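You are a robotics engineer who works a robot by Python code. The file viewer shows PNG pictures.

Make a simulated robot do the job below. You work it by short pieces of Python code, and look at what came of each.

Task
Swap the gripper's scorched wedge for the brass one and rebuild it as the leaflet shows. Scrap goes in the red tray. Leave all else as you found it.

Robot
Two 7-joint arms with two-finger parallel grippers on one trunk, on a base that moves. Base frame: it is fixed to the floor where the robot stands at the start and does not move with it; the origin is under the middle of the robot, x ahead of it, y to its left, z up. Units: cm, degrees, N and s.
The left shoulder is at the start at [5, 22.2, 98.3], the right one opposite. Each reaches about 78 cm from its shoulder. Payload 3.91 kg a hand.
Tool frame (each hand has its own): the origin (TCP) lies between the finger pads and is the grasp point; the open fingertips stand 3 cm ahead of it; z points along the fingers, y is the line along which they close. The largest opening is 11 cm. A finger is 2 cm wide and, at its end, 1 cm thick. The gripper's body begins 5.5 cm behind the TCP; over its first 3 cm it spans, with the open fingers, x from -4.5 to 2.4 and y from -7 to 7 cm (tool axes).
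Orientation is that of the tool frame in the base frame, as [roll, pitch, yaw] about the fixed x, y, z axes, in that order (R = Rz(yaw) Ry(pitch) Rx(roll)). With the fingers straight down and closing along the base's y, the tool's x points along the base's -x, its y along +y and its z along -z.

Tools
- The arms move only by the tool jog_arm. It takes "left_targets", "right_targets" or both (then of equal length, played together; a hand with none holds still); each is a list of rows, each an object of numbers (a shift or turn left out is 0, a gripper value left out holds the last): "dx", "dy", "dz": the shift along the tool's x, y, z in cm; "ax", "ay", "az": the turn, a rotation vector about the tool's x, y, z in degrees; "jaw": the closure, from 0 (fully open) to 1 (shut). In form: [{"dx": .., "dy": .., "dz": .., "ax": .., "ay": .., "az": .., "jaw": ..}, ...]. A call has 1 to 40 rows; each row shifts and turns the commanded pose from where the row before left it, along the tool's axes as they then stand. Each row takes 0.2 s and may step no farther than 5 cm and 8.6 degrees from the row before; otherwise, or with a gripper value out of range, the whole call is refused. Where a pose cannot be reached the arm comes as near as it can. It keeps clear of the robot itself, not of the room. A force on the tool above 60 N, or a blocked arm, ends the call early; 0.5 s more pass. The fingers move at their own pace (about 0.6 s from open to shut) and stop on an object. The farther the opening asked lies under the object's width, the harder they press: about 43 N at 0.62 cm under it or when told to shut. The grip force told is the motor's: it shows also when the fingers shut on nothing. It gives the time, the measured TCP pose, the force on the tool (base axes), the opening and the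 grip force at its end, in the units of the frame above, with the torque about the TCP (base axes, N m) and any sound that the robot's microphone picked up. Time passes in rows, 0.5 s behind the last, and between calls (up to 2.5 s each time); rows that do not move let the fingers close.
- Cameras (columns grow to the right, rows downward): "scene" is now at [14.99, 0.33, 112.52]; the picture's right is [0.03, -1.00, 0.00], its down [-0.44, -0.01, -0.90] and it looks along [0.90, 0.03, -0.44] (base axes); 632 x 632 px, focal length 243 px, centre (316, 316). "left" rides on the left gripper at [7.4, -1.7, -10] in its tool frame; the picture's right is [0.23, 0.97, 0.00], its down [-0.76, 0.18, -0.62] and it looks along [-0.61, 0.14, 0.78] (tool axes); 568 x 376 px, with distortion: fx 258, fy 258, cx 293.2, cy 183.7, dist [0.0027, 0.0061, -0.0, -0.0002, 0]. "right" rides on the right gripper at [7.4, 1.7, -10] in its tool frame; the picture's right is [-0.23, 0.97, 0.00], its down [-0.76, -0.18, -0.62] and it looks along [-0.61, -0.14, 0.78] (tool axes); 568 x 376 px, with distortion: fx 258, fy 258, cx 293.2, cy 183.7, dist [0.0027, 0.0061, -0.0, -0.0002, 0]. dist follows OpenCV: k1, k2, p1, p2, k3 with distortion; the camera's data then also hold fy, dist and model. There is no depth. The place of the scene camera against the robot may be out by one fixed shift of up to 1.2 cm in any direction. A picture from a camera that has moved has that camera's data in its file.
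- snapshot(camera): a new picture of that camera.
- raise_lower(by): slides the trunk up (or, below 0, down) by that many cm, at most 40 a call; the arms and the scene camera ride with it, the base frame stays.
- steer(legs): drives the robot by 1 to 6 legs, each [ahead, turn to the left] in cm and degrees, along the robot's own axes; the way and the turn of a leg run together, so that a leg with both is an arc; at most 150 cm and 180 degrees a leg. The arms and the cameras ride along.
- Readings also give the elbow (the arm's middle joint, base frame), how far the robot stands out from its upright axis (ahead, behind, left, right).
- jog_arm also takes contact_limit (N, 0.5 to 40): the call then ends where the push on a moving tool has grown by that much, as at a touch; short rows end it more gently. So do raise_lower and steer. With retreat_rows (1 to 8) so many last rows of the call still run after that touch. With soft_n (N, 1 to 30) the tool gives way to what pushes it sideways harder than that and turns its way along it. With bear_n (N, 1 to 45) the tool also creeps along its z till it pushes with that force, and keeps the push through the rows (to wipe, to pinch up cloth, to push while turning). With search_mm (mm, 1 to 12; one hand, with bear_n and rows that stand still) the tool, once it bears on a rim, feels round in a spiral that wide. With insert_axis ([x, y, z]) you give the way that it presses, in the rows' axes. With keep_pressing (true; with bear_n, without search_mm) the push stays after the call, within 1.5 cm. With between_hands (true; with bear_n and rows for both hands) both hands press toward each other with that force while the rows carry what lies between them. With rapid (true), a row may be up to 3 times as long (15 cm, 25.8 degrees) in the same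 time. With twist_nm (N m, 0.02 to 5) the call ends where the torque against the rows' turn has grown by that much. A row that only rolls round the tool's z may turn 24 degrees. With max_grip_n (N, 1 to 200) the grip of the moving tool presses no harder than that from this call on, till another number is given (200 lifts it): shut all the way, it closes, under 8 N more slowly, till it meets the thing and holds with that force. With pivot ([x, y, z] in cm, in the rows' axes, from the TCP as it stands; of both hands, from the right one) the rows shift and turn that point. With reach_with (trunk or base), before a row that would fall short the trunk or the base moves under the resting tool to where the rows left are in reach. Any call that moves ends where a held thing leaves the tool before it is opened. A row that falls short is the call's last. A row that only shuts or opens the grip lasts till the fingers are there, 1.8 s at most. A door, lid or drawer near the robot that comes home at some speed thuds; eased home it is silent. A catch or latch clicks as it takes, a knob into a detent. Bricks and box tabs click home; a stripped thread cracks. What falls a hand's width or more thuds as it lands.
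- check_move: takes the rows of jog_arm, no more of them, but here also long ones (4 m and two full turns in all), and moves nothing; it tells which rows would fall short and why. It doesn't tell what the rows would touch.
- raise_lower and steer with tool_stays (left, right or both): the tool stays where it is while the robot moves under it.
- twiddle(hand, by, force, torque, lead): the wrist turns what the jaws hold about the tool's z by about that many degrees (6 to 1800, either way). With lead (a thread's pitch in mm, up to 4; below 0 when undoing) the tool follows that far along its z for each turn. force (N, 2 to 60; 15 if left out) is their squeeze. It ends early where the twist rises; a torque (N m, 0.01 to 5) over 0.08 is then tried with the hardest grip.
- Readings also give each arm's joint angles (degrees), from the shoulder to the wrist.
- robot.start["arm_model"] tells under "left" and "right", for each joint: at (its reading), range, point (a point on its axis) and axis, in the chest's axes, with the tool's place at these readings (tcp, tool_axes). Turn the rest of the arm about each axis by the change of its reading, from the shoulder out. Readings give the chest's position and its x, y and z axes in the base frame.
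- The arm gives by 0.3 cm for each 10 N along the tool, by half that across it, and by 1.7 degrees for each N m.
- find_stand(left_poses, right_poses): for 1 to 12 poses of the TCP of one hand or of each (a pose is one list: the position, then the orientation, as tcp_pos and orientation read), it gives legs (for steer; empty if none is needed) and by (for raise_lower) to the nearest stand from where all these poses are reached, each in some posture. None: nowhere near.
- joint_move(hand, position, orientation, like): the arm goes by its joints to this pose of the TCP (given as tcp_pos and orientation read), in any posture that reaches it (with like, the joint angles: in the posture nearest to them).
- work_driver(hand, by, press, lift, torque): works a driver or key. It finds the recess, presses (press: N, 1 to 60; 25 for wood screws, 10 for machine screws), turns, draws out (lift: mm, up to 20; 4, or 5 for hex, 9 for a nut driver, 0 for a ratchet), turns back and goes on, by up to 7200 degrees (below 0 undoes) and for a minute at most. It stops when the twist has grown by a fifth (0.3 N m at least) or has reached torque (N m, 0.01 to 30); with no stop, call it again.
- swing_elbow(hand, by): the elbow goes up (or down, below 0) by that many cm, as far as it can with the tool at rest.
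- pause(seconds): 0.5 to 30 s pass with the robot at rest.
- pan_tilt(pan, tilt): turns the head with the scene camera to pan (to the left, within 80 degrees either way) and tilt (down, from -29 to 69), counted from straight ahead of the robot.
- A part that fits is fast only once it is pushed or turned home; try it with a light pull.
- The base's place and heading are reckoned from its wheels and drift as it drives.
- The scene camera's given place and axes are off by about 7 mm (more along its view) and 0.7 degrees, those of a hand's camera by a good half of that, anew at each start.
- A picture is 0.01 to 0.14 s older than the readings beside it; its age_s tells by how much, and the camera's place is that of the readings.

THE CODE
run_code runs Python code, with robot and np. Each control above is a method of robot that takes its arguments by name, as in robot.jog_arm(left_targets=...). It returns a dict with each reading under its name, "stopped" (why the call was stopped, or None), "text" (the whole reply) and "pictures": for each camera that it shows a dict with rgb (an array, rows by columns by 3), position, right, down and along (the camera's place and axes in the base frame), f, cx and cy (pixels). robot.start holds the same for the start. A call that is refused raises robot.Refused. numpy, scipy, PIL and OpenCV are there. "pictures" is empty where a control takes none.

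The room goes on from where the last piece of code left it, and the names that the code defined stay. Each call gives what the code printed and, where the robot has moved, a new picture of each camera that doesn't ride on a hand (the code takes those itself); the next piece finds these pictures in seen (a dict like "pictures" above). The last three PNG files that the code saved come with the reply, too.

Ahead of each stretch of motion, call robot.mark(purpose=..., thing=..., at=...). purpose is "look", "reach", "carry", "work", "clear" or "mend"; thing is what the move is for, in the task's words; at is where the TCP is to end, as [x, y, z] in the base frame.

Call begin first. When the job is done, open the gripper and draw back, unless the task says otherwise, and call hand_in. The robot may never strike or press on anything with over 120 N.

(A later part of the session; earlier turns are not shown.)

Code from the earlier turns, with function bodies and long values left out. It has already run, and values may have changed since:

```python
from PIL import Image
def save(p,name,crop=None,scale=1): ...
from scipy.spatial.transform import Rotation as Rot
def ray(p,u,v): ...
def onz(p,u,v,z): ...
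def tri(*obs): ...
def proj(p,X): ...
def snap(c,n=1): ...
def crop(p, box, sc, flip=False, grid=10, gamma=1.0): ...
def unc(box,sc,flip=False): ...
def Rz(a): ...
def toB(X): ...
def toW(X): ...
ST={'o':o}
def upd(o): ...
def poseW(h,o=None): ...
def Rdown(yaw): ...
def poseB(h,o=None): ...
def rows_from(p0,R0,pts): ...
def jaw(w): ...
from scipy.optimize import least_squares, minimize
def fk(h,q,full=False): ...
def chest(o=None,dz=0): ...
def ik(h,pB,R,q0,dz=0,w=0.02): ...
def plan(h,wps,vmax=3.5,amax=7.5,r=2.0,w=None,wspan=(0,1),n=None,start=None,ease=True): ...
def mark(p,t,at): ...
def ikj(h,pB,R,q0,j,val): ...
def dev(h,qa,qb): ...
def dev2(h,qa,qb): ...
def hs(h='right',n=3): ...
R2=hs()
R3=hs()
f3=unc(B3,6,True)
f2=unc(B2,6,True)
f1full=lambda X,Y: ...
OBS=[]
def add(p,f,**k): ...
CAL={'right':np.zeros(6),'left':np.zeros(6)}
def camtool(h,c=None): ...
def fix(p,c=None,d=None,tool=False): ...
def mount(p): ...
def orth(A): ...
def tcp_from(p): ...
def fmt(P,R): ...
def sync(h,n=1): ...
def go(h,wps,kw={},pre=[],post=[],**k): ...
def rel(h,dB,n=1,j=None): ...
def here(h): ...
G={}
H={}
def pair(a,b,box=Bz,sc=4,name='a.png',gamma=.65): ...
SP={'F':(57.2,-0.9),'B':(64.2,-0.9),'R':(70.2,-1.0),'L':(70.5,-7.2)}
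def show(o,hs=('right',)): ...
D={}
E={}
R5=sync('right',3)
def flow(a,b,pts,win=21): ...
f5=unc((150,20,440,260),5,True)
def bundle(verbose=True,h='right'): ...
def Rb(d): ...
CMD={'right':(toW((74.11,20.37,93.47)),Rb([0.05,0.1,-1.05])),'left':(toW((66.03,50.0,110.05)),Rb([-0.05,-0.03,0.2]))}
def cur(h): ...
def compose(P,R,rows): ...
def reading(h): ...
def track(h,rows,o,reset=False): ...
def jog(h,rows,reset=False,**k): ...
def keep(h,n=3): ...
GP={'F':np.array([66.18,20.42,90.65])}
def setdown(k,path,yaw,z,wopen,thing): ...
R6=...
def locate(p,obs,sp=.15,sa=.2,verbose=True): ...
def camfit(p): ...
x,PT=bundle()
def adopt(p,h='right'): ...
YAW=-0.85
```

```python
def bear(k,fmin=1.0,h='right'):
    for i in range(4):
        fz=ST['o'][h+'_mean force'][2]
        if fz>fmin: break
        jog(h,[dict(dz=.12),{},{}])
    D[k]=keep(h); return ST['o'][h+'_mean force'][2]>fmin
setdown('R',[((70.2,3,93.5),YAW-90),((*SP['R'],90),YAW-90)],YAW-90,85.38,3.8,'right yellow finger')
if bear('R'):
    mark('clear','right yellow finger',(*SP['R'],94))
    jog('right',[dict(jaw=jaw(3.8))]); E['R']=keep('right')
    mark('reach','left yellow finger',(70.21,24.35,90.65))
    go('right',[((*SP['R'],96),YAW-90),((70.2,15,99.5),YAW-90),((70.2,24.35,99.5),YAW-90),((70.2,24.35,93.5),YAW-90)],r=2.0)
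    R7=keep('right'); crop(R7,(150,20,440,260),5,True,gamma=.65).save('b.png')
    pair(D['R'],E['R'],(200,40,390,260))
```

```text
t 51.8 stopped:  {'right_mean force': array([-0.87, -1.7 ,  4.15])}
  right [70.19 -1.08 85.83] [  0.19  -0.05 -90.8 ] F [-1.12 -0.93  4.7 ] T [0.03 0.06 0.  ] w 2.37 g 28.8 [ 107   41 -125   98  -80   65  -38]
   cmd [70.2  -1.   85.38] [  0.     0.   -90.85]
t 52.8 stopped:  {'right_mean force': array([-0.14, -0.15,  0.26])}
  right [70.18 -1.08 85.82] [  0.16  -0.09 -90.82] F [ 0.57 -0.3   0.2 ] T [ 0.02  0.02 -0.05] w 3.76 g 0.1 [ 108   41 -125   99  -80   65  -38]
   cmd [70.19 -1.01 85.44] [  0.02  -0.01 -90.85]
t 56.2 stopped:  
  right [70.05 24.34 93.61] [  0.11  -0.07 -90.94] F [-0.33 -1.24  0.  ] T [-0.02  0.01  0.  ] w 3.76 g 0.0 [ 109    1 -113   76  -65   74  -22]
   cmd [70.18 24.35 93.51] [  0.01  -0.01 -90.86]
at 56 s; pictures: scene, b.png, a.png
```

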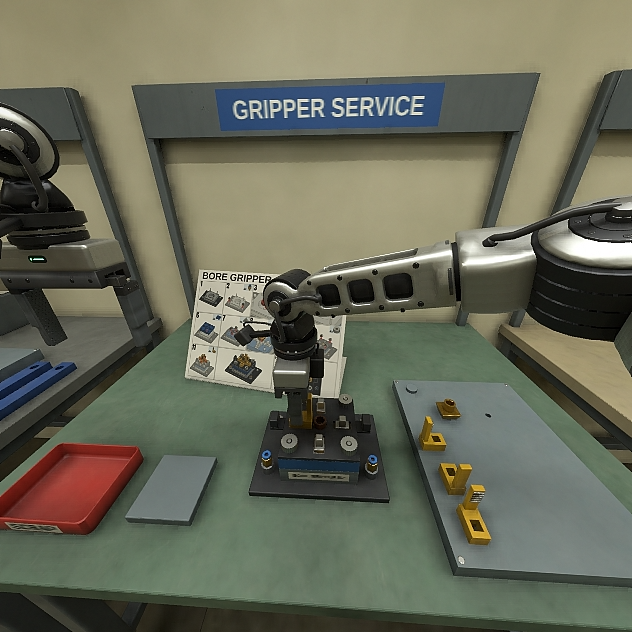

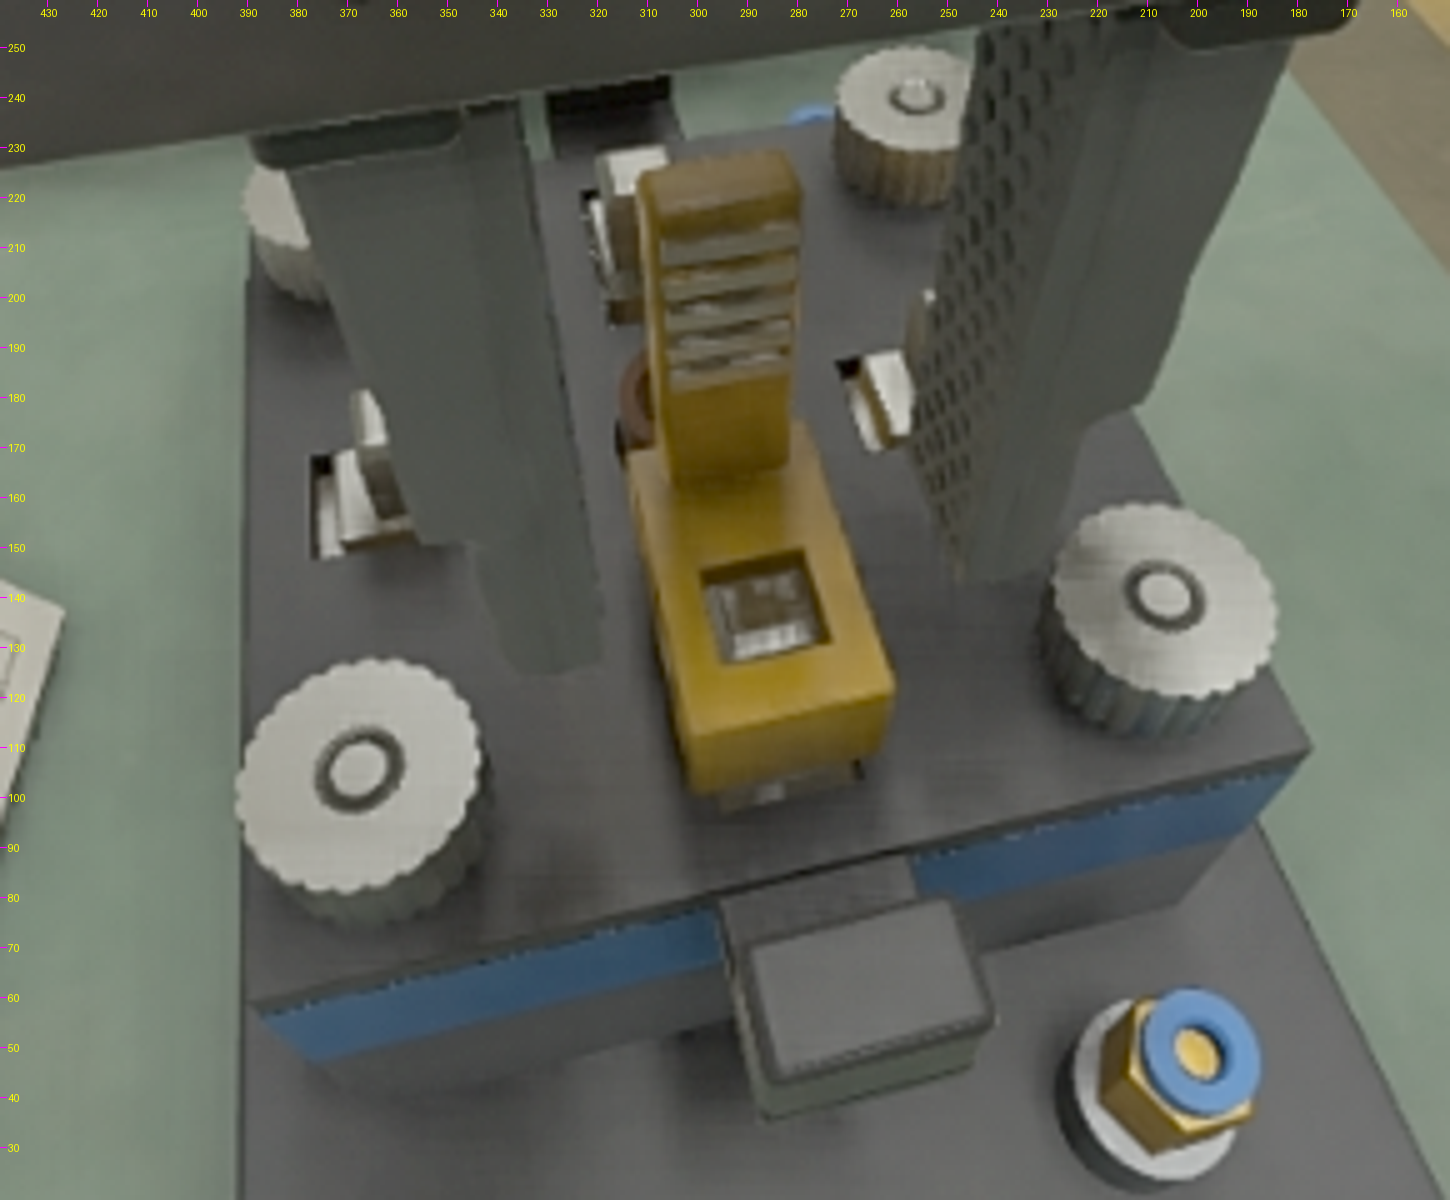

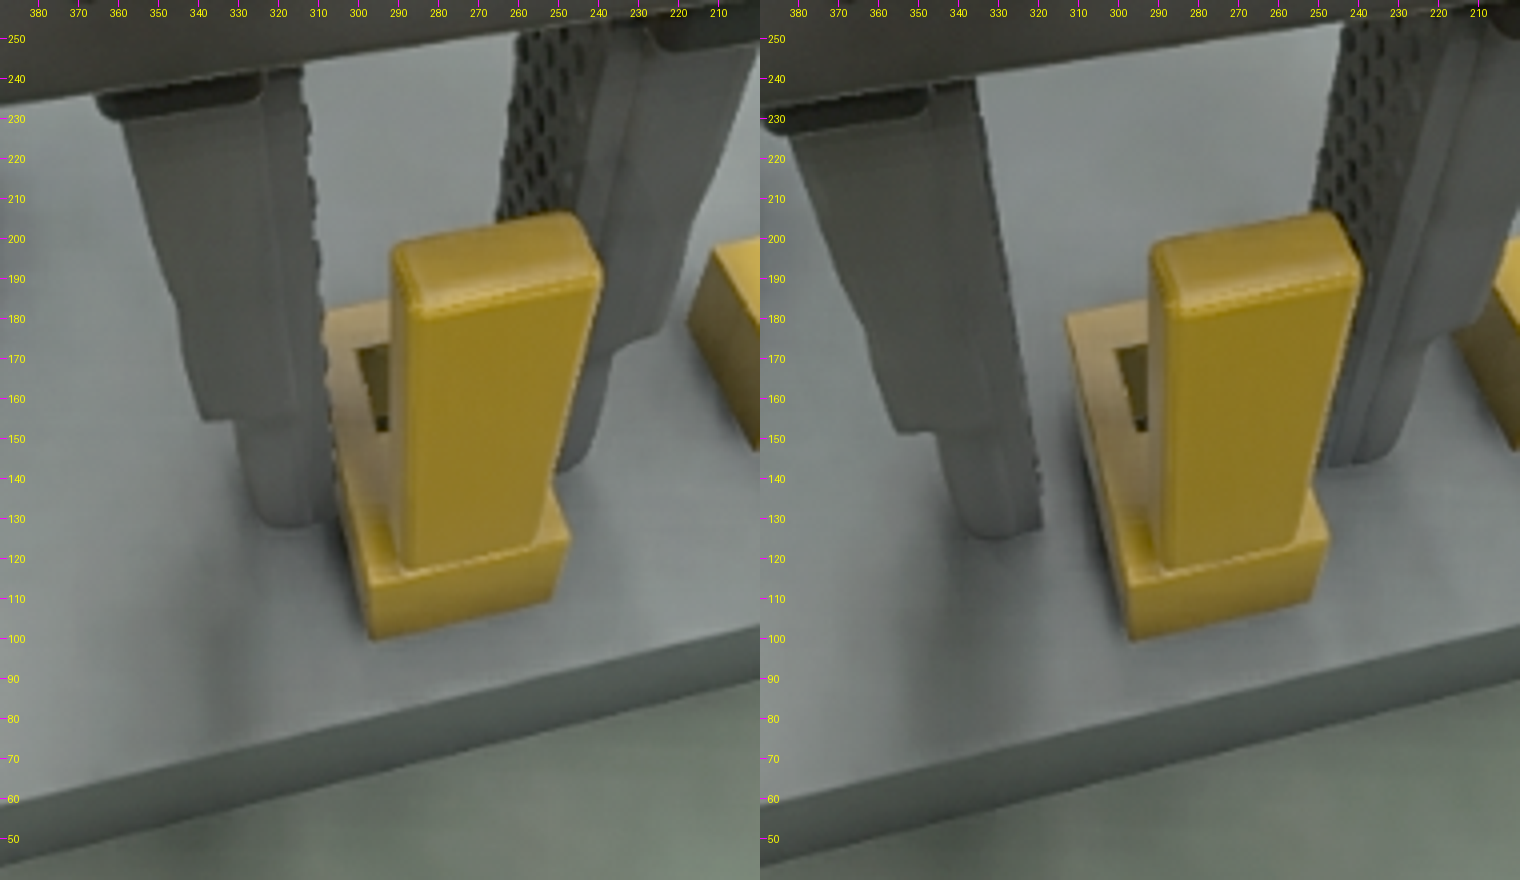

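```python
add(R7,f5,nBL=(360,770),nFL=(1165,596),nFR=(917,96),hL=(765,604),blueL=(1201,1050),kcFL=(1313,745),kcBL=(246,1000))
x,PT=bundle(); CAL['right']=x[:6]
adopt(R7); t=PT['hL']
go('right',[((t[0],t[1],92),YAW-90),((t[0],t[1],90.62),YAW-90)],vmax=1.2,post=[dict(jaw=1.0),{},{}],kw=dict(max_grip_n=30))
G['L']=keep('right'); GP['L']=here('right')
mark('carry','left yellow finger',(*SP['L'],85.5))
o=jog('right',rel('right',(0,0,3.0),6),contact_limit=20)
H['L']=keep('right'); pair(G['L'],H['L'],(200,40,390,260))
```

```text
cal [-0.15  0.33  0.81  0.06 -0.01 -0.16] sd [0.05 0.04 0.05 0.12 0.15 0.14] a 0.9711025062069588
unit [70.1  20.4  -0.72  4.78 89.01  6.44 87.3   3.97 89.29] sd [0.03 0.03 0.16 0.01 0.06 0.02 0.08 0.02 0.07]
rms 0.685438256243837
res [(1, 'kcBR', [-0.8, 1.7])]
nFR [65.26 15.68 89.01]; nFL [65.38 25.24 89.01]; nBR [74.82 15.56 89.01]; nBL [74.94 25.12 89.01]; cFR [63.58 14.04 87.3 ]; cFL [63.74 26.92 87.3 ]; cBR [76.46 13.88 87.3 ]; cBL [76.62 26.75 87.3 ]; hF [66.13 20.45 89.29]; hB [74.07 20.35 89.29]; hR [70.05 16.42 89.29]; hL [70.15 24.37 89.29]; blueL [65.74 29.4  84.91]; blueR [65.52 11.45 84.86]; boltR [75.51 11.23 82.3 ]; brass [77.58 -6.31 85.98]; dotFL [54.18  1.93 82.3 ]; dotFR [ 53.8  -24.55  82.5 ]; hole [ 77.58 -15.03  82.62]; kcBL [78.09 25.15 82.3 ]; kcBR [76.39 13.64 87.73]; kcFL [63.74 26.89 87.41]; kcFR [63.61 14.02 87.27]; plFR [61.64  9.07 80.83]; rod [70.1  20.4  87.34]; 
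(array([74.01, 20.28, 93.45]), array([ 0.19,  0.14, -1.31])) -> (array([74.07, 20.36, 93.46]), array([ 0.21,  0.14, -1.33]))
(array([70.32, 16.33, 93.34]), array([  0.09,  -0.12, -90.87])) -> (array([70.25, 16.39, 93.32]), array([ -0.07,  -0.02, -90.85]))
(array([70.05, 24.34, 93.61]), array([  0.11,  -0.07, -90.94])) -> (array([70.15, 24.31, 93.57]), array([  0.17,  -0.02, -90.88]))
t 58.8 stopped:  {'right_mean force': array([-0.04, -0.3 , -0.24])}
  right [70.25 24.41 90.59] [  0.1   -0.02 -90.86] F [-0.43  0.47 -0.1 ] T [-0.04 -0.02  0.03] w 2.37 g 25.9 [ 106    0 -115   76  -67   72  -21]
   cmd [70.15 24.38 90.63] [  0.01  -0.01 -90.85]
t 60.4 stopped:  
  right [70.32 24.31 93.47] [  0.17  -0.08 -90.98] F [-0.08  0.18 -1.4 ] T [ 0.02 -0.    0.  ] w 2.37 g 25.7 [ 109    1 -113   76  -65   74  -22]
   cmd [70.16 24.38 93.61] [  0.02  -0.01 -90.86]
at 60 s; pictures: scene, a.png
```

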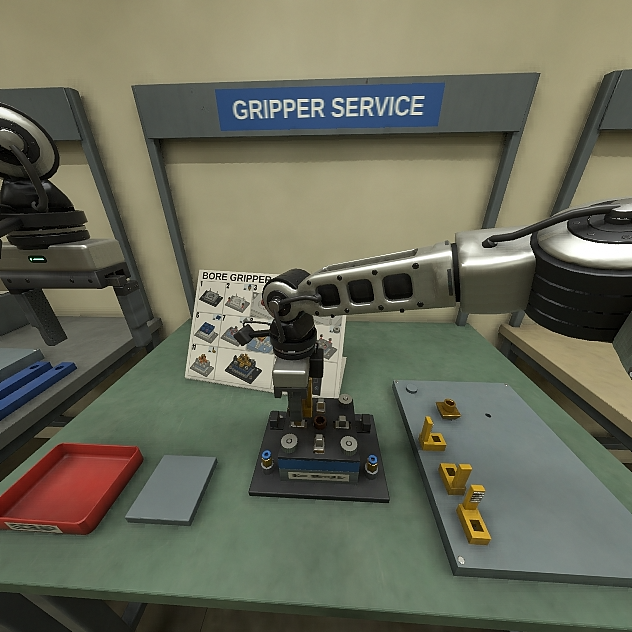

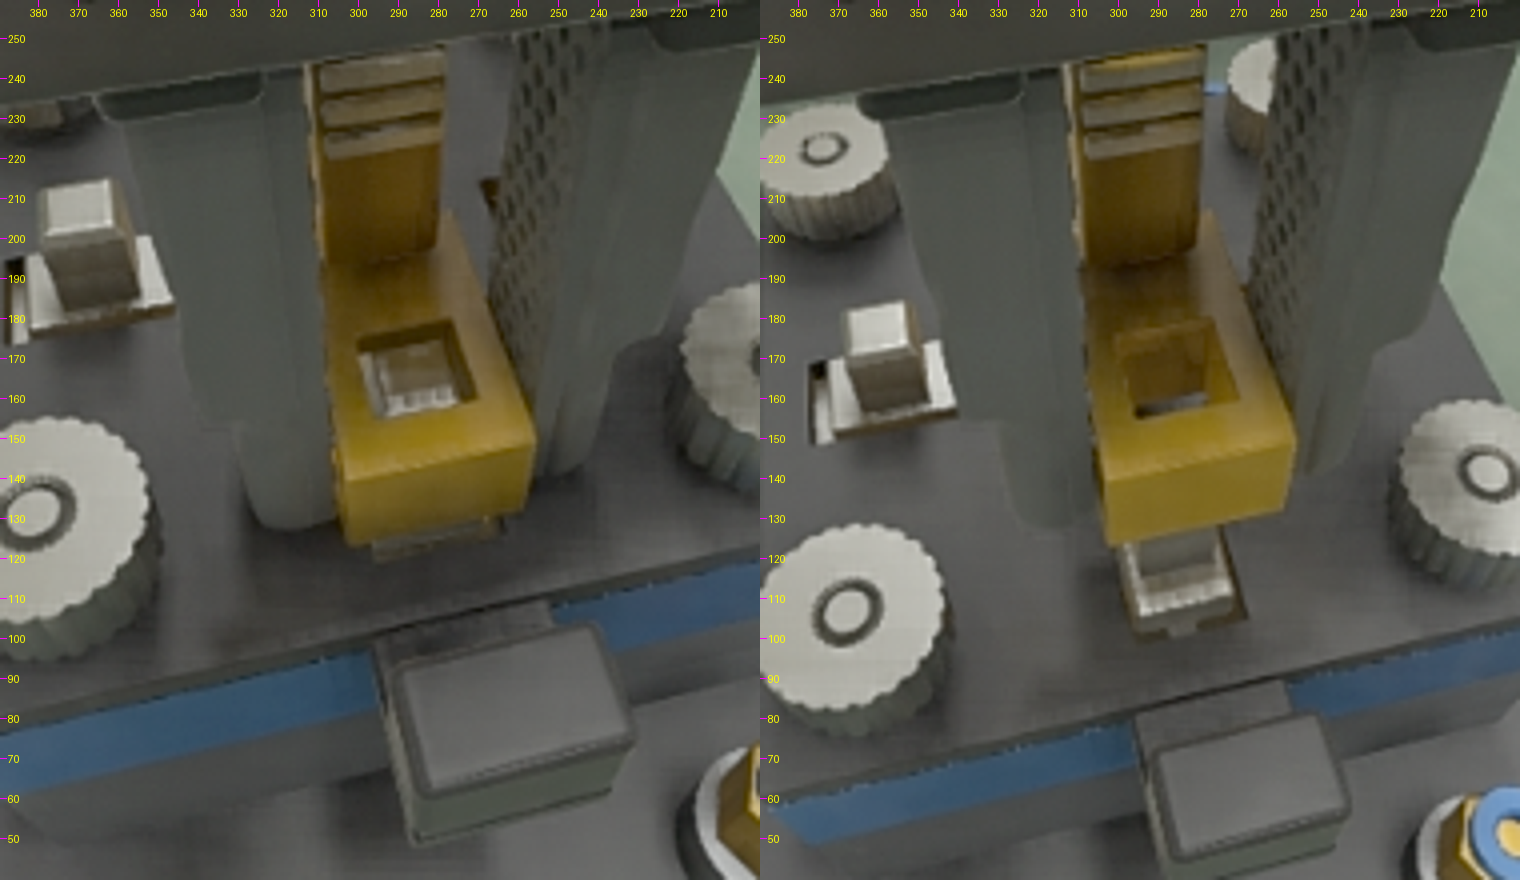

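```python
setdown('L',[((70.3,20,94.5),YAW-90),((*SP['L'],94.5),YAW-90)],YAW-90,85.33,3.8,'left yellow finger')
if bear('L'):
    mark('clear','left yellow finger',(*SP['L'],94))
    jog('right',[dict(jaw=jaw(3.9))]); E['L']=keep('right')
    t=PT['nFR']; mark('reach','front right thumb nut',(t[0],t[1],90.65))
    go('right',[((*SP['L'],95),YAW-90),((t[0],t[1],95),YAW-90),((t[0],t[1],93),YAW-90)],r=2.0)
    R8=keep('right'); crop(R8,(150,20,440,260),5,True,gamma=.65).save('b.png')
    pair(D['L'],E['L'],(200,40,390,260))
```

```text
t 64.0 stopped:  {'right_mean force': array([ 1.75, -0.63,  2.26])}
  right [70.62 -7.16 85.56] [  0.2    0.01 -90.83] F [ 2.37 -0.92  2.5 ] T [ 0.02  0.01 -0.01] w 2.37 g 25.4 [ 107   50 -124   97  -81   68  -47]
   cmd [70.5  -7.2  85.37] [  0.02   0.   -90.85]
t 65.5 stopped:  {'right_mean force': array([-0.07,  0.06,  0.65])}
  right [70.47 -7.22 85.69] [  0.06   0.03 -90.79] F [ 0.83  0.59 -0.3 ] T [ 0.01  0.03 -0.01] w 3.86 g 0.2 [ 107   50 -124   97  -81   68  -47]
   cmd [70.48 -7.2  85.41] [  0.02   0.   -90.85]
t 68.4 stopped:  
  right [65.14 15.66 92.9 ] [  0.05  -0.06 -90.93] F [-0.09 -0.04 -0.9 ] T [ 0.   -0.01  0.01] w 3.86 g 0.1 [ 113   19 -114  102  -71   71  -14]
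   cmd [65.23 15.68 92.98] [  0.    -0.01 -90.85]
at 68 s; pictures: scene, b.png, a.png
```

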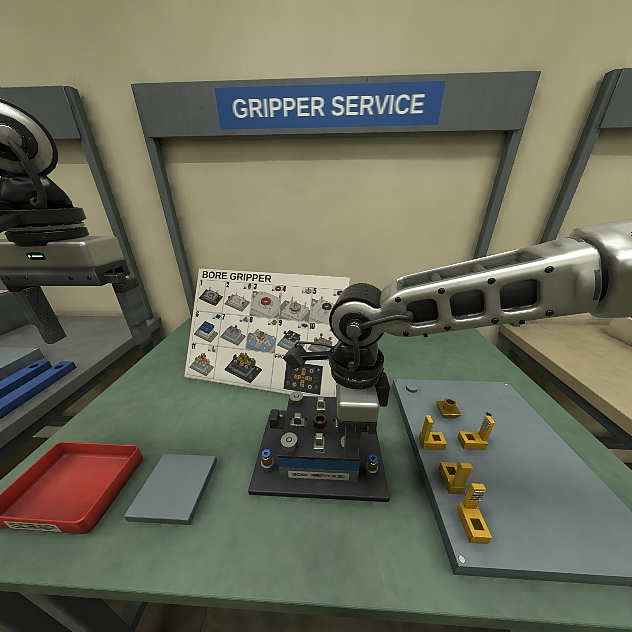

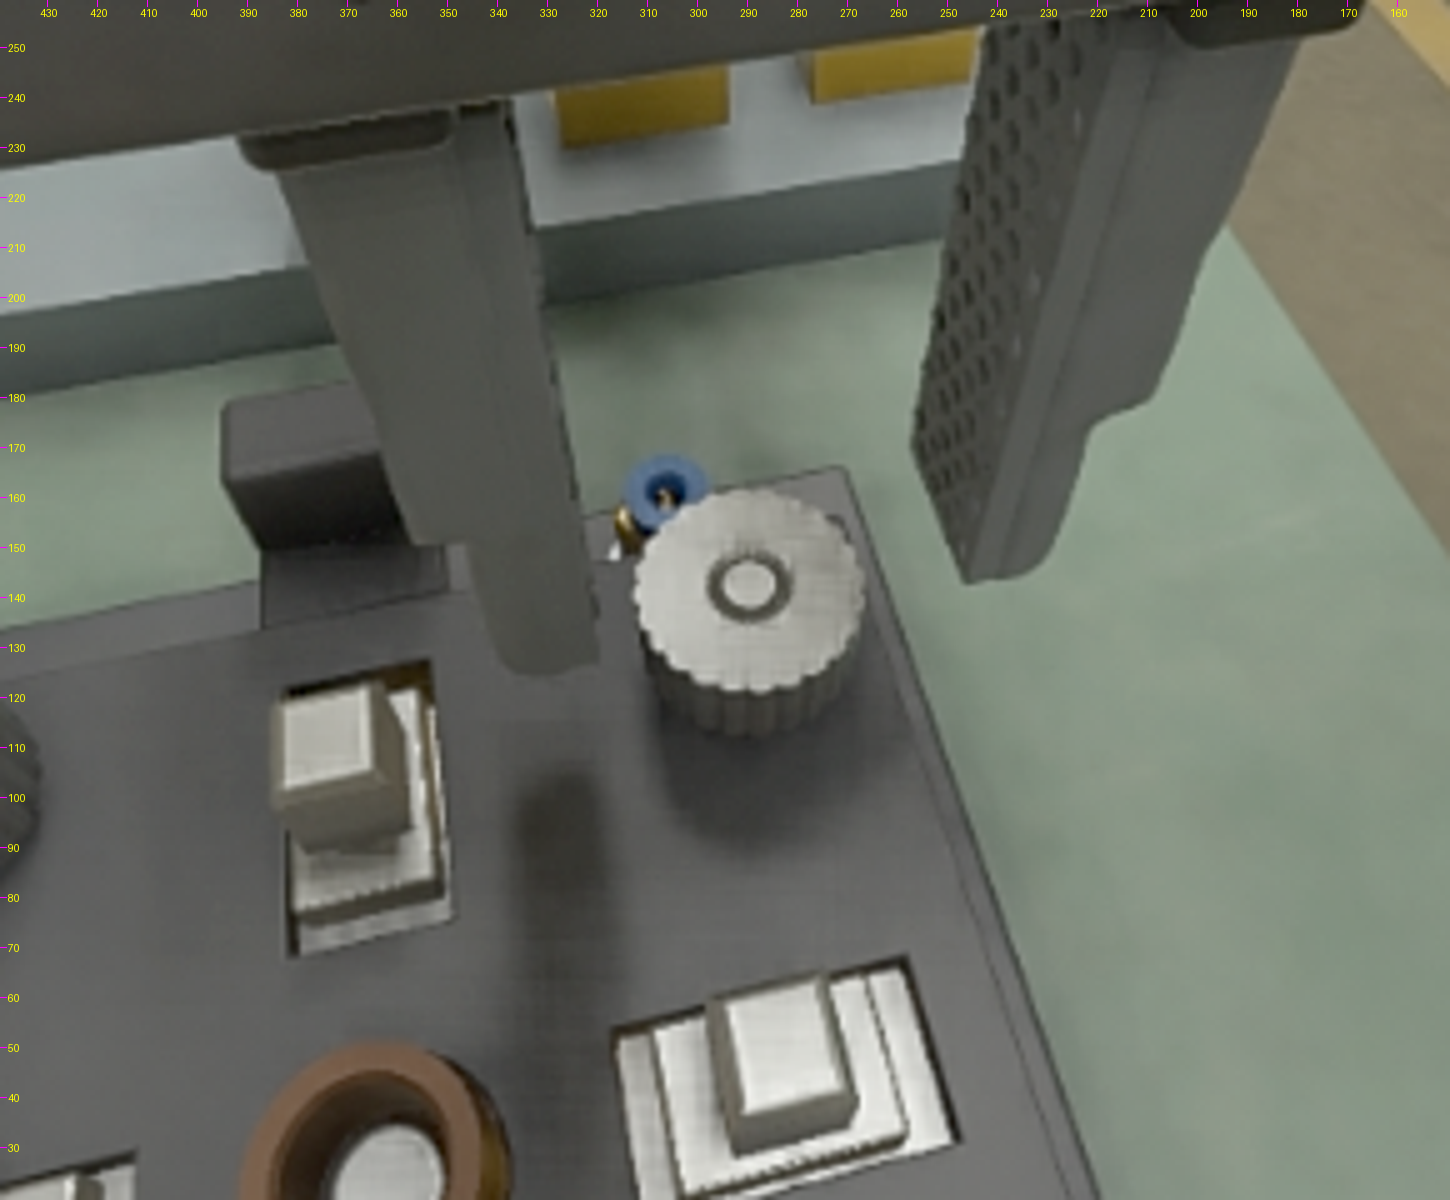

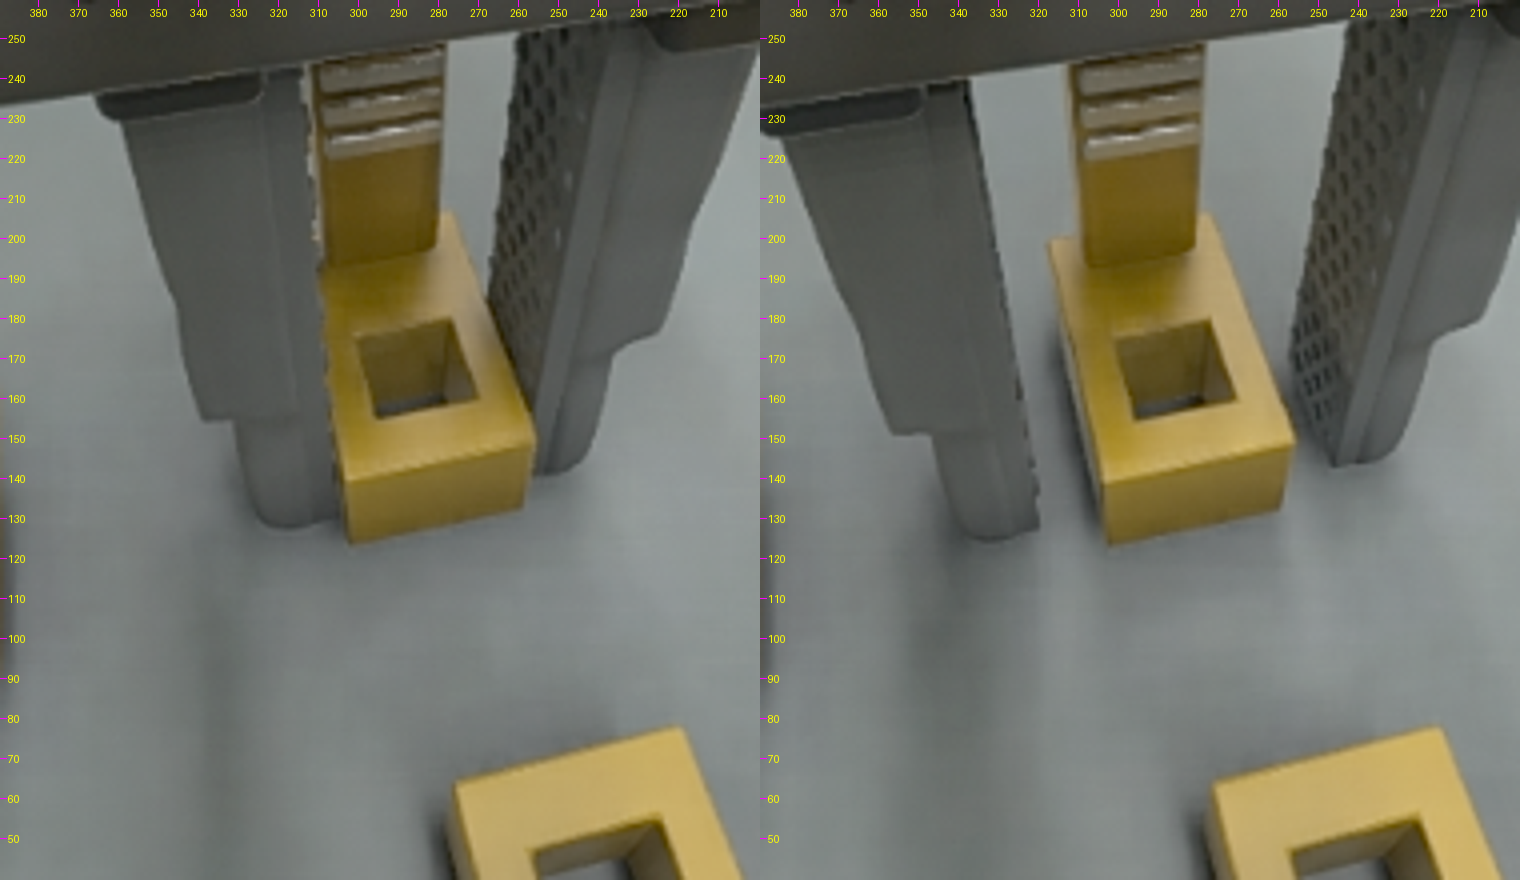

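```python
locate(R8,[(PT['nFR'],f5(749,587)),(PT['blueR'],f5(666,489)),(PT['plFR'],f5(846,466))])
adopt(R8); t=PT['nFR']
go('right',[((t[0],t[1],91.8),YAW-90),((t[0],t[1],90.65),YAW-90)],vmax=1.2,post=[dict(jaw=1.0),{},{}],kw=dict(max_grip_n=40))
G['nFR']=keep('right'); crop(G['nFR'],(200,60,390,260),5,True,gamma=.65).save('a.png')
```

```text
fit [65.08 15.61 92.73] [  0.28   0.11 -90.76] res [-0.2  0.4 -0.2 -0.3  0.7 -0.3]
t 70.4 stopped:  {'right_mean force': array([-3.52, -0.13,  0.94])}
  right [65.39 15.85 90.97] [ -0.14  -0.1  -90.82] F [-3.41 -0.19  1.3 ] T [0.01 0.05 0.01] w 2.57 g 42.8 [ 111   18 -115  101  -73   69  -14]
   cmd [65.27 15.7  90.68] [ -0.02  -0.01 -90.85]
at 70 s; pictures: scene, a.png
```

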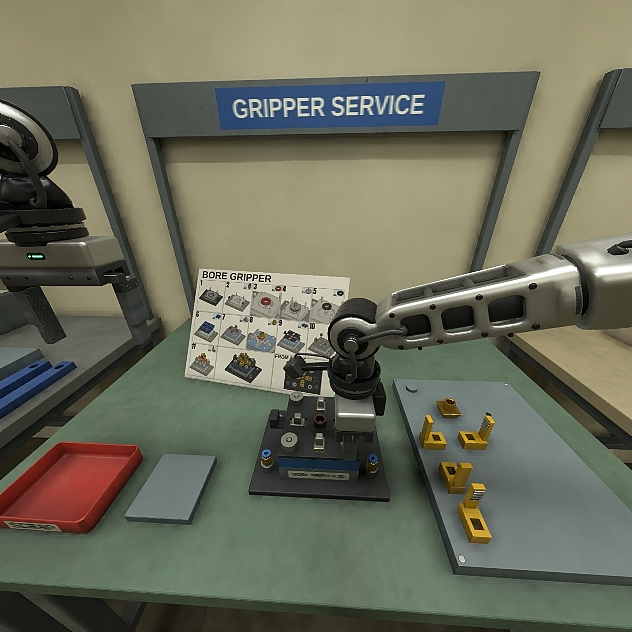

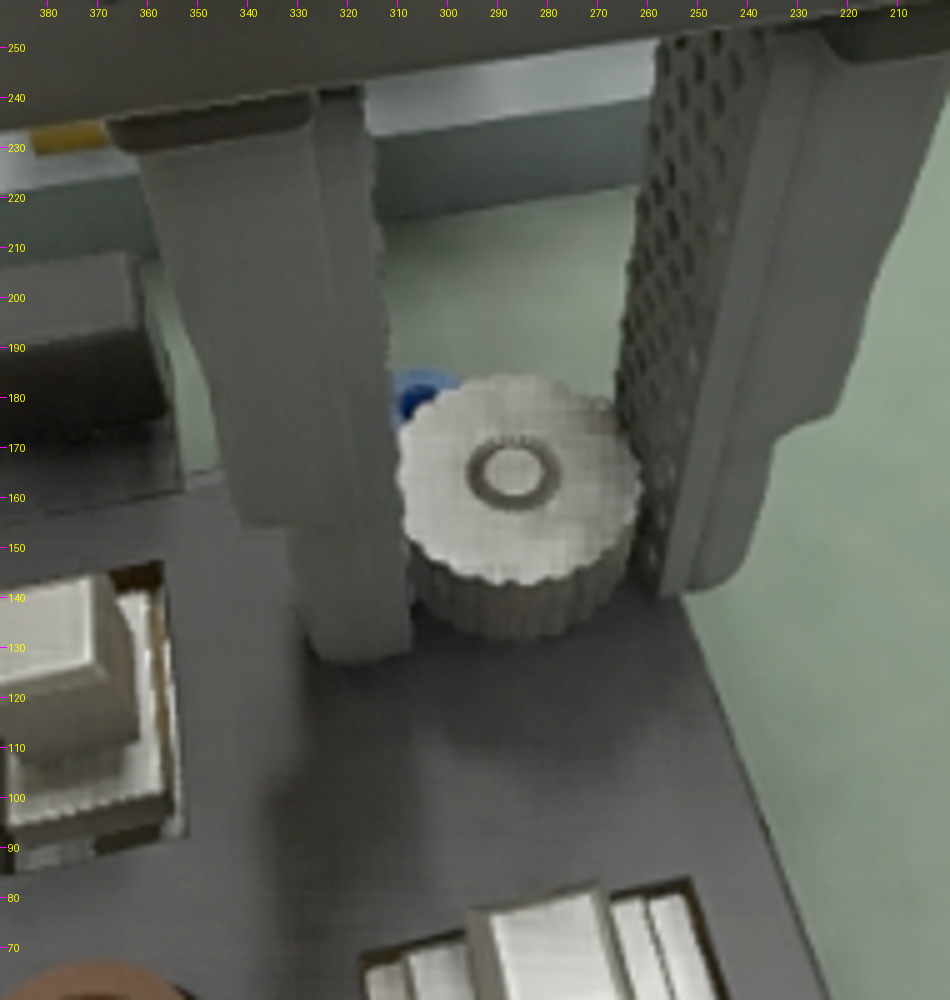

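```python
fn=unc((200,60,390,260),5,True)
def intool(p,uv,z):
    c=fix(p,tool=True); o_,d=ray(c,*uv); return o_+d*(z-o_[2])/d[2]
for z in (1.6,1.75,1.9): print(intool(G['nFR'],fn(514,473),z), np.linalg.norm(intool(G['nFR'],fn(398,483),z)-intool(G['nFR'],fn(640,478),z)))
mark('work','front right thumb nut',here('right'))
o=upd(robot.twiddle(hand='right',by=-360,force=30,torque=1.0,lead=-1.5)); print(o['text'][:600]); show(o)
q=keep('right'); crop(q,(200,60,390,260),5,True,gamma=.65).save('a.png')
```

```text
[0.01 0.03 1.6 ] 2.4434465516894734
[-0.09  0.01  1.75] 2.477414573299602
[-0.19 -0.02  1.9 ] 2.5113825949097306
t: 102.4
left_tcp_pos: [80.54, 19.12, 110.03]
left_orientation: [-179.9, 0.0, 156.5]
left_contact_force: [-0.2, -0.1, -0.1]
left_mean force: [0.02, -0.35, -0.18]
left_wrist_torque: [0.0, -0.01, -0.03]
left_grip_width: 10.99
left_grasp_force: 0.0
left_joint angles: [127.6, 56.8, -104.2, 96.1, -67.9, 105.2, -140.3]
left_elbow: [66.56, 42.98, 121.02]
right_tcp_pos: [66.02, -11.97, 90.85]
right_orientation: [-179.7, -0.1, 65.7]
right_contact_force: [1.2, 0.2, 0.0]
right_mean force: [0.15, 0.12, -0.12]
right_wrist_torque: [-0.01, 0.0, -0.02]
right_grip_width: 4.05
right_grasp_force: 0.1
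right_joint
t 102.4 stopped:  {'right_mean force': array([ 0.09,  0.17, -0.12]), 'fingers rolled': -360.0, 'strokes': 4}
  right [65.44 15.59 90.87] [ -0.33   0.19 -90.48] F [1.02 0.67 0.  ] T [-0.01 -0.   -0.02] w 4.05 g 0.1 [ 97  23 -98 101 -85  83 -12]
at 102 s; pictures: scene, a.png
```

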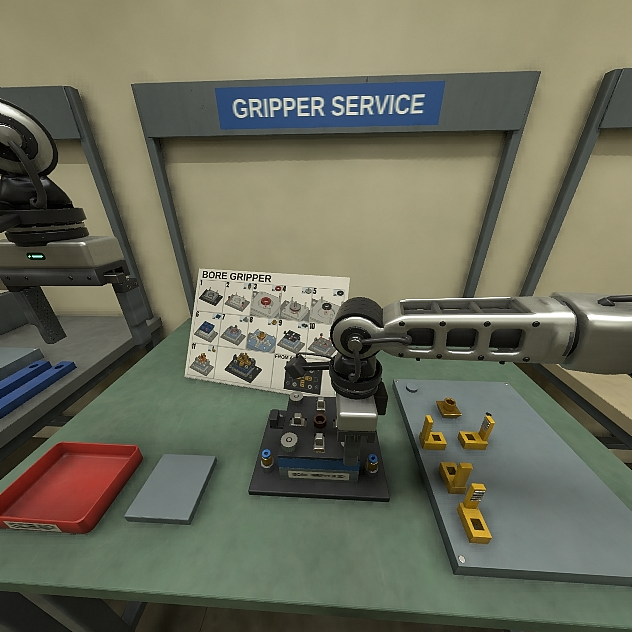

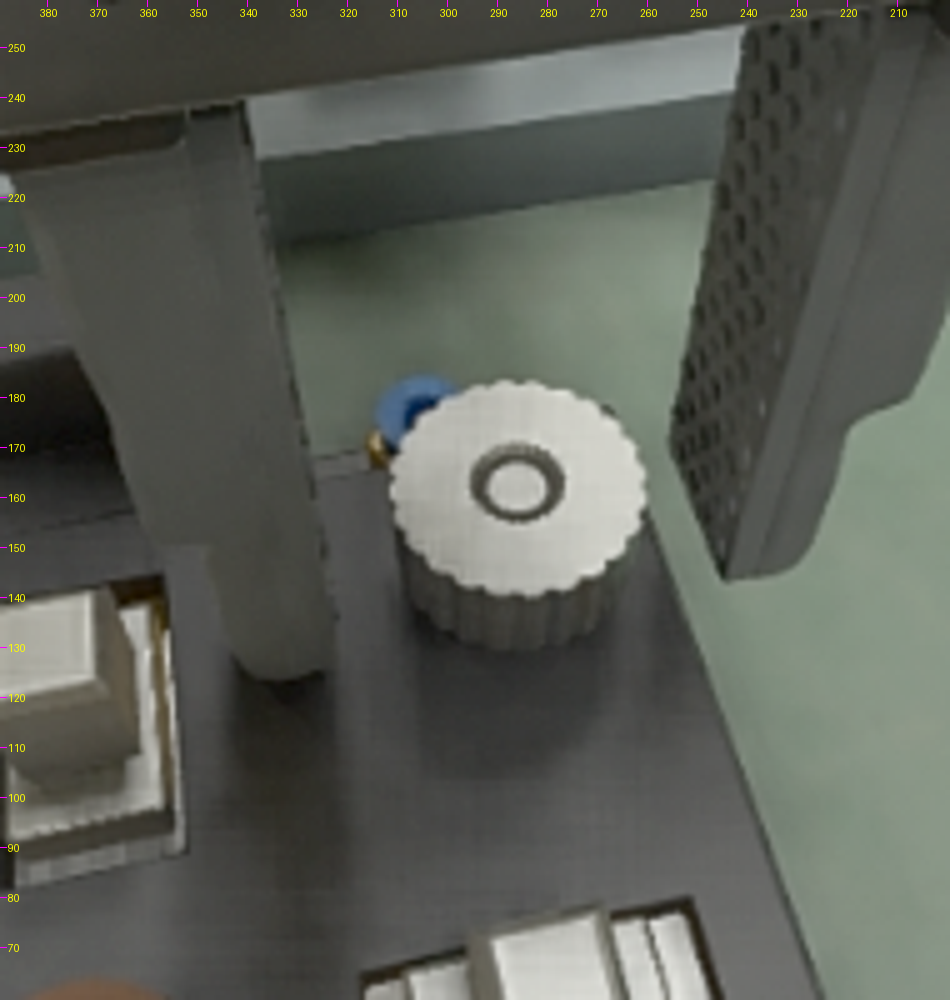

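```python
print(o['text'][600:])
N1=q
pair(G['nFR'],N1,(255,125,320,190),11)
```

```text
 angles: [96.6, 22.9, -98.3, 101.3, -84.8, 83.2, -11.6]
right_elbow: [47.68, -34.14, 113.09]
trunk travel left (down, up): [-34.4, 13.8]
robot x, y, heading: [30.02, 8.41, -23.9]
stands out: [46.7, 29.3, 52.8, 37.7]
chest position: [30.34, 8.44, 110.27]
chest axes: [[0.9167, -0.3996, 0.0], [0.3996, 0.9167, 0.0], [0.0, 0.0, 1.0]]
head pan, tilt: [1.7, 26.3]
fingers rolled: -360.0
strokes: 4
at 102 s; pictures: a.png
```

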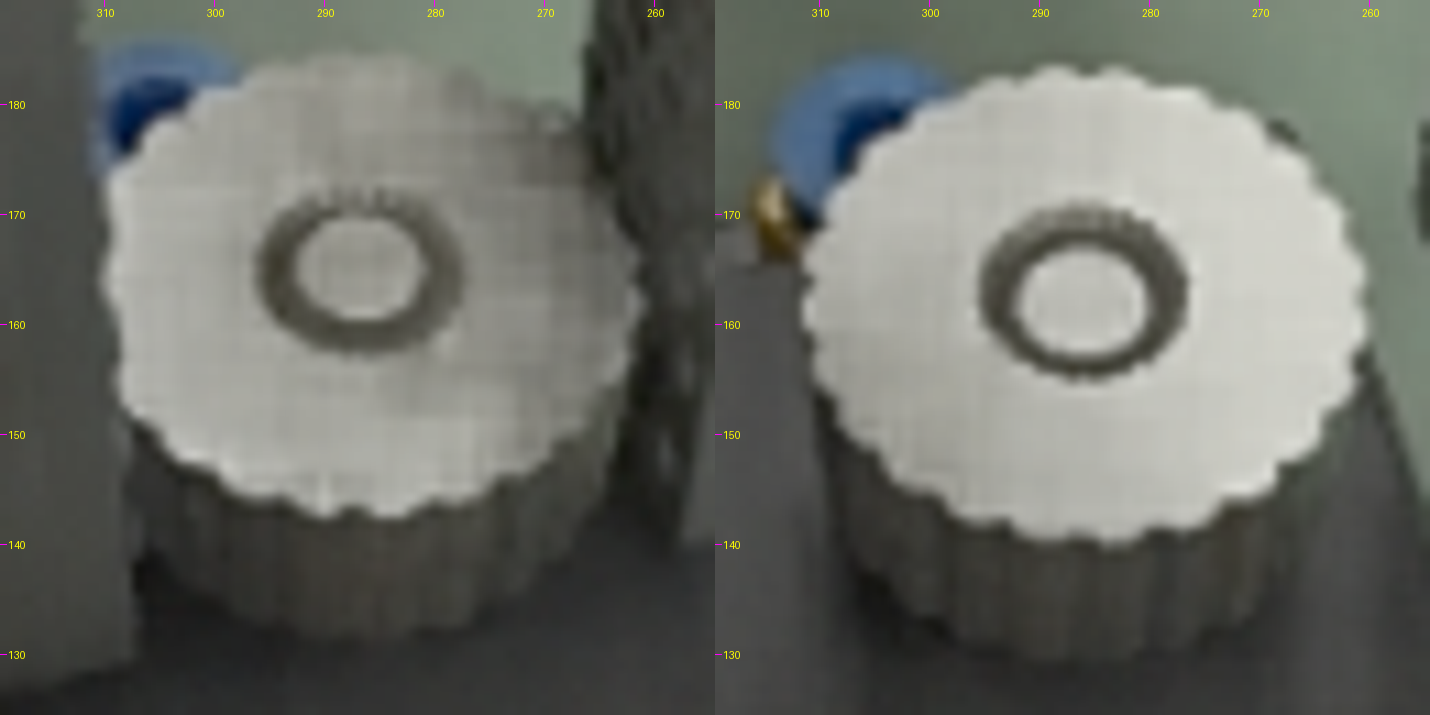

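```python
CMD['right']=(toW((65.30,15.66,90.83)),Rb([0,0,-90.8]))
PITCH=0.125
def roll(ang,dz=0.,j=None,step=22.):
    n=int(np.ceil(abs(ang)/step))+1; v=np.ones(n); v[0]=v[-1]=.5
    if n<=2: v=np.ones(n)
    v=v/v.sum(); rows=[dict(az=float(ang*a),dz=float(dz*a)) for a in v]
    if j is not None: rows[0]['jaw']=j
    return rows
def j7(): return ST['o']['right_joint angles'][6]
def quiet(rows,**k):
    o=upd(robot.jog_arm(right_targets=rows,**k)); sync('right')
    import io,contextlib
    b=io.StringIO()
    with contextlib.redirect_stdout(b): track('right',rows,o)
    p,d=fmt(*reading('right'))
    print(round(o['t'],1),(o['stopped'] or '')[:90],'p',p,d,'cmd',here('right'),'F',toB(o.get('right_mean force',o['right_contact_force'])),'Tz',o['right_wrist_torque'][2],'w',o['right_grip_width'],'j7',j7(),'RESYNC' if 'RESYNC' in b.getvalue() else '',{k:v for k,v in o.items() if 'sound' in k or 'hear' in k} or '')
    return o
PULL=0.2
def undo_stroke(first=False,grip=25):
    rows=[]
    if not first:
        back=158-j7(); rows+=[dict(jaw=jaw(3.6))]+roll(back,PULL); ang=-316
    else: ang=-158-j7()
    rows+=[dict(jaw=1.0)]+roll(ang,-(PITCH*abs(ang)/360+PULL))+[{},{},{}]
    return quiet(rows,max_grip_n=grip)
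o=undo_stroke(True); print(list(o.keys())[-8:])
q=keep('right'); pair(N1,q,(200,60,390,260))
```

```text
105.6  p [65.14 15.72 91.  ] [ 0.21  0.15 56.17] cmd [65.3  15.66 91.08] F [ 2.84  3.45 -2.58] Tz -0.02 w 2.57 j7 -157.9  
["right joints allow a turn about the tool's z of", 'trunk travel left (down, up)', 'robot x, y, heading', 'stands out', 'chest position', 'chest axes', 'head pan, tilt', 'pictures']
at 106 s; pictures: scene, a.png
```

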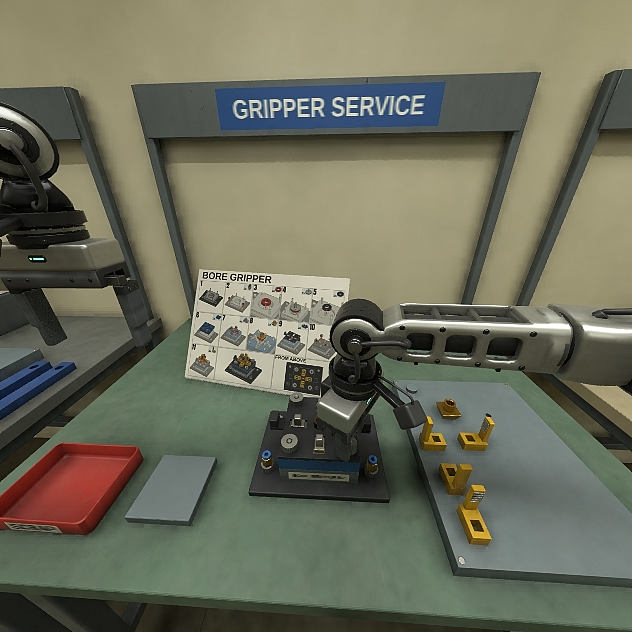

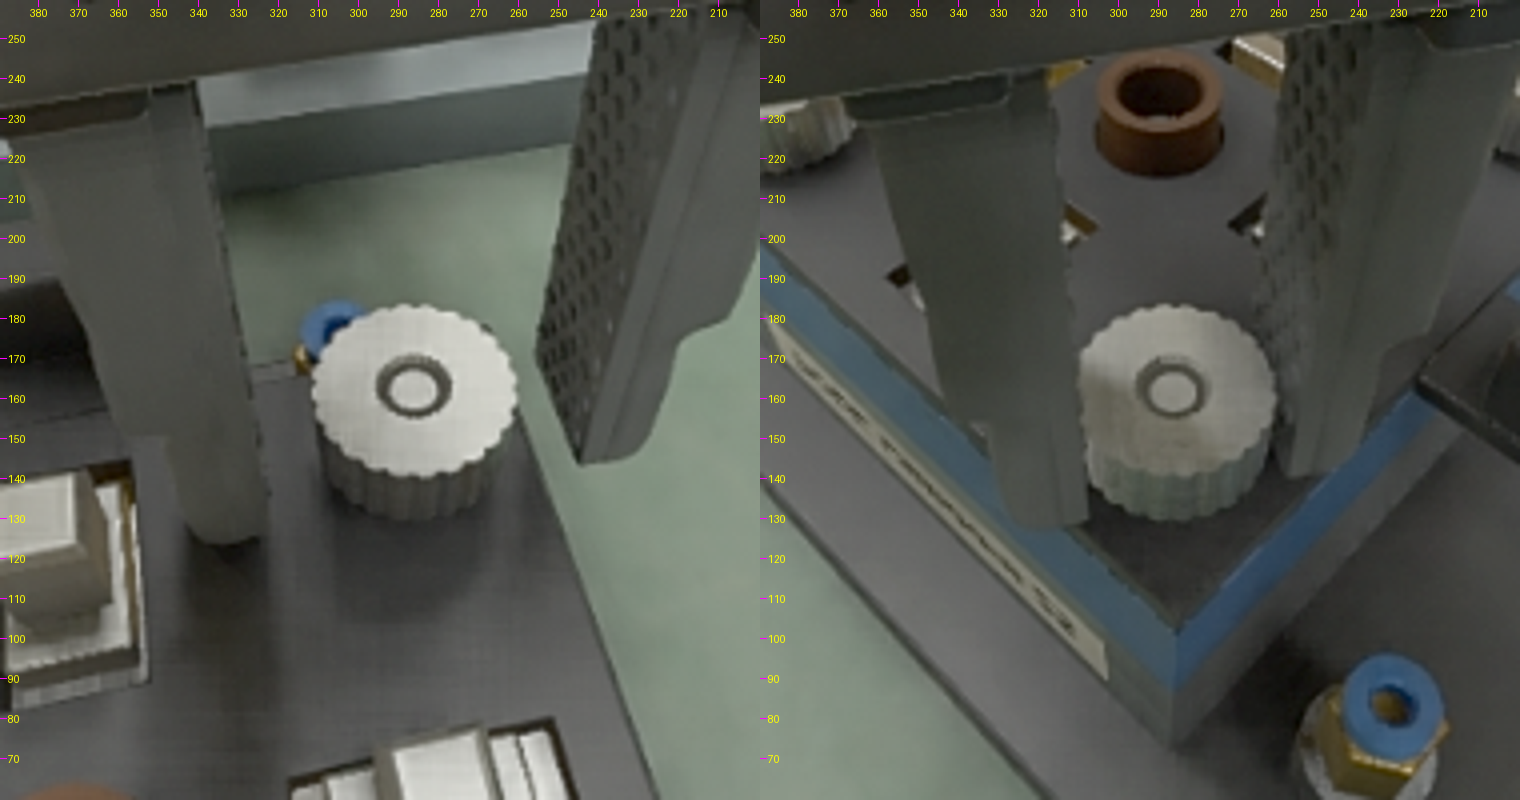

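```python
NS=[q]
for i in range(2):
    o=undo_stroke(); NS.append(keep('right',2)); F=toB(o['right_mean force'])
    if o['stopped'] or F[2]>-1.5 or np.hypot(*F[:2])>14: break
def strip(ps,box,sc,name='a.png',gamma=.7):
    ims=[crop(p,box,sc,True,gamma=gamma) for p in ps]; im=Image.new('RGB',(sum(i.width for i in ims),ims[0].height)); x_=0
    for i in ims: im.paste(i,(x_,0)); x_+=i.width
    im.save(name)
strip(NS,(250,110,325,195),6)
```

```text
114.7  p [65.18 15.72 91.14] [ 0.15  0.21 56.23] cmd [65.3  15.66 91.19] F [-0.69  0.3  -6.33] Tz 0.02 w 2.51 j7 -157.9  
123.6  p [65.14 15.66 91.3 ] [ 0.26  0.14 56.26] cmd [65.3  15.66 91.3 ] F [-0.21 -0.04 -5.41] Tz 0.01 w 2.6 j7 -157.9
at 124 s; pictures: scene, a.png
```

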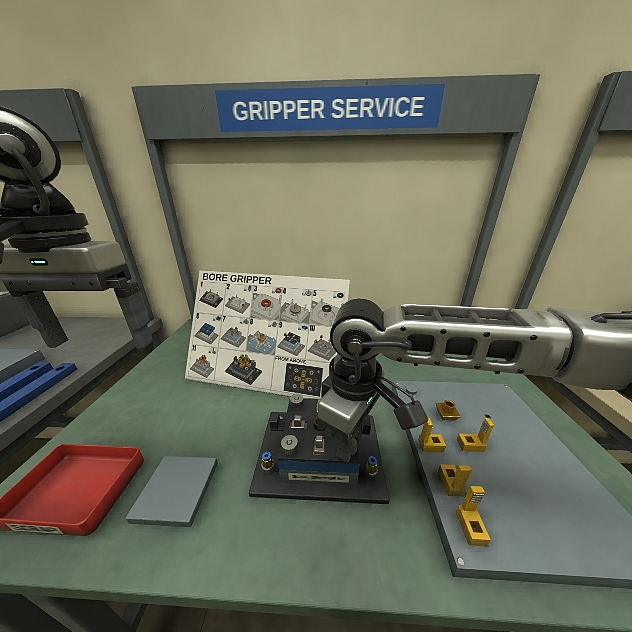

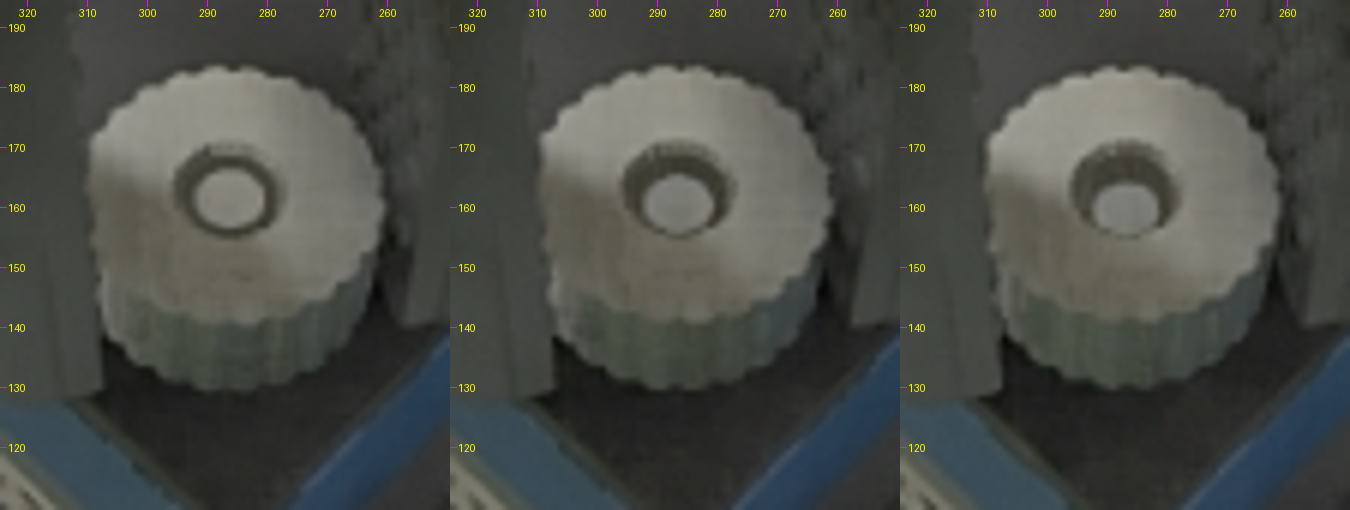

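```python
tot=1139
for i in range(10):
    o=undo_stroke(); tot+=316; NS.append(keep('right',2)); F=toB(o['right_mean force'])
    if o['stopped'] or F[2]>-2 or np.hypot(*F[:2])>14: break
print(tot/360, o['chest position'])
strip(NS[-3:],(240,90,335,195),5)
```

```text
132.6  p [65.2  15.66 91.63] [ 0.22  0.1  56.29] cmd [65.28 15.66 91.44] F [ 0.21 -0.18  0.05] Tz -0.02 w 2.53 j7 -158.0  
4.041666666666667 [30.2, 8.61, 110.54]
at 133 s; pictures: scene, a.png
```

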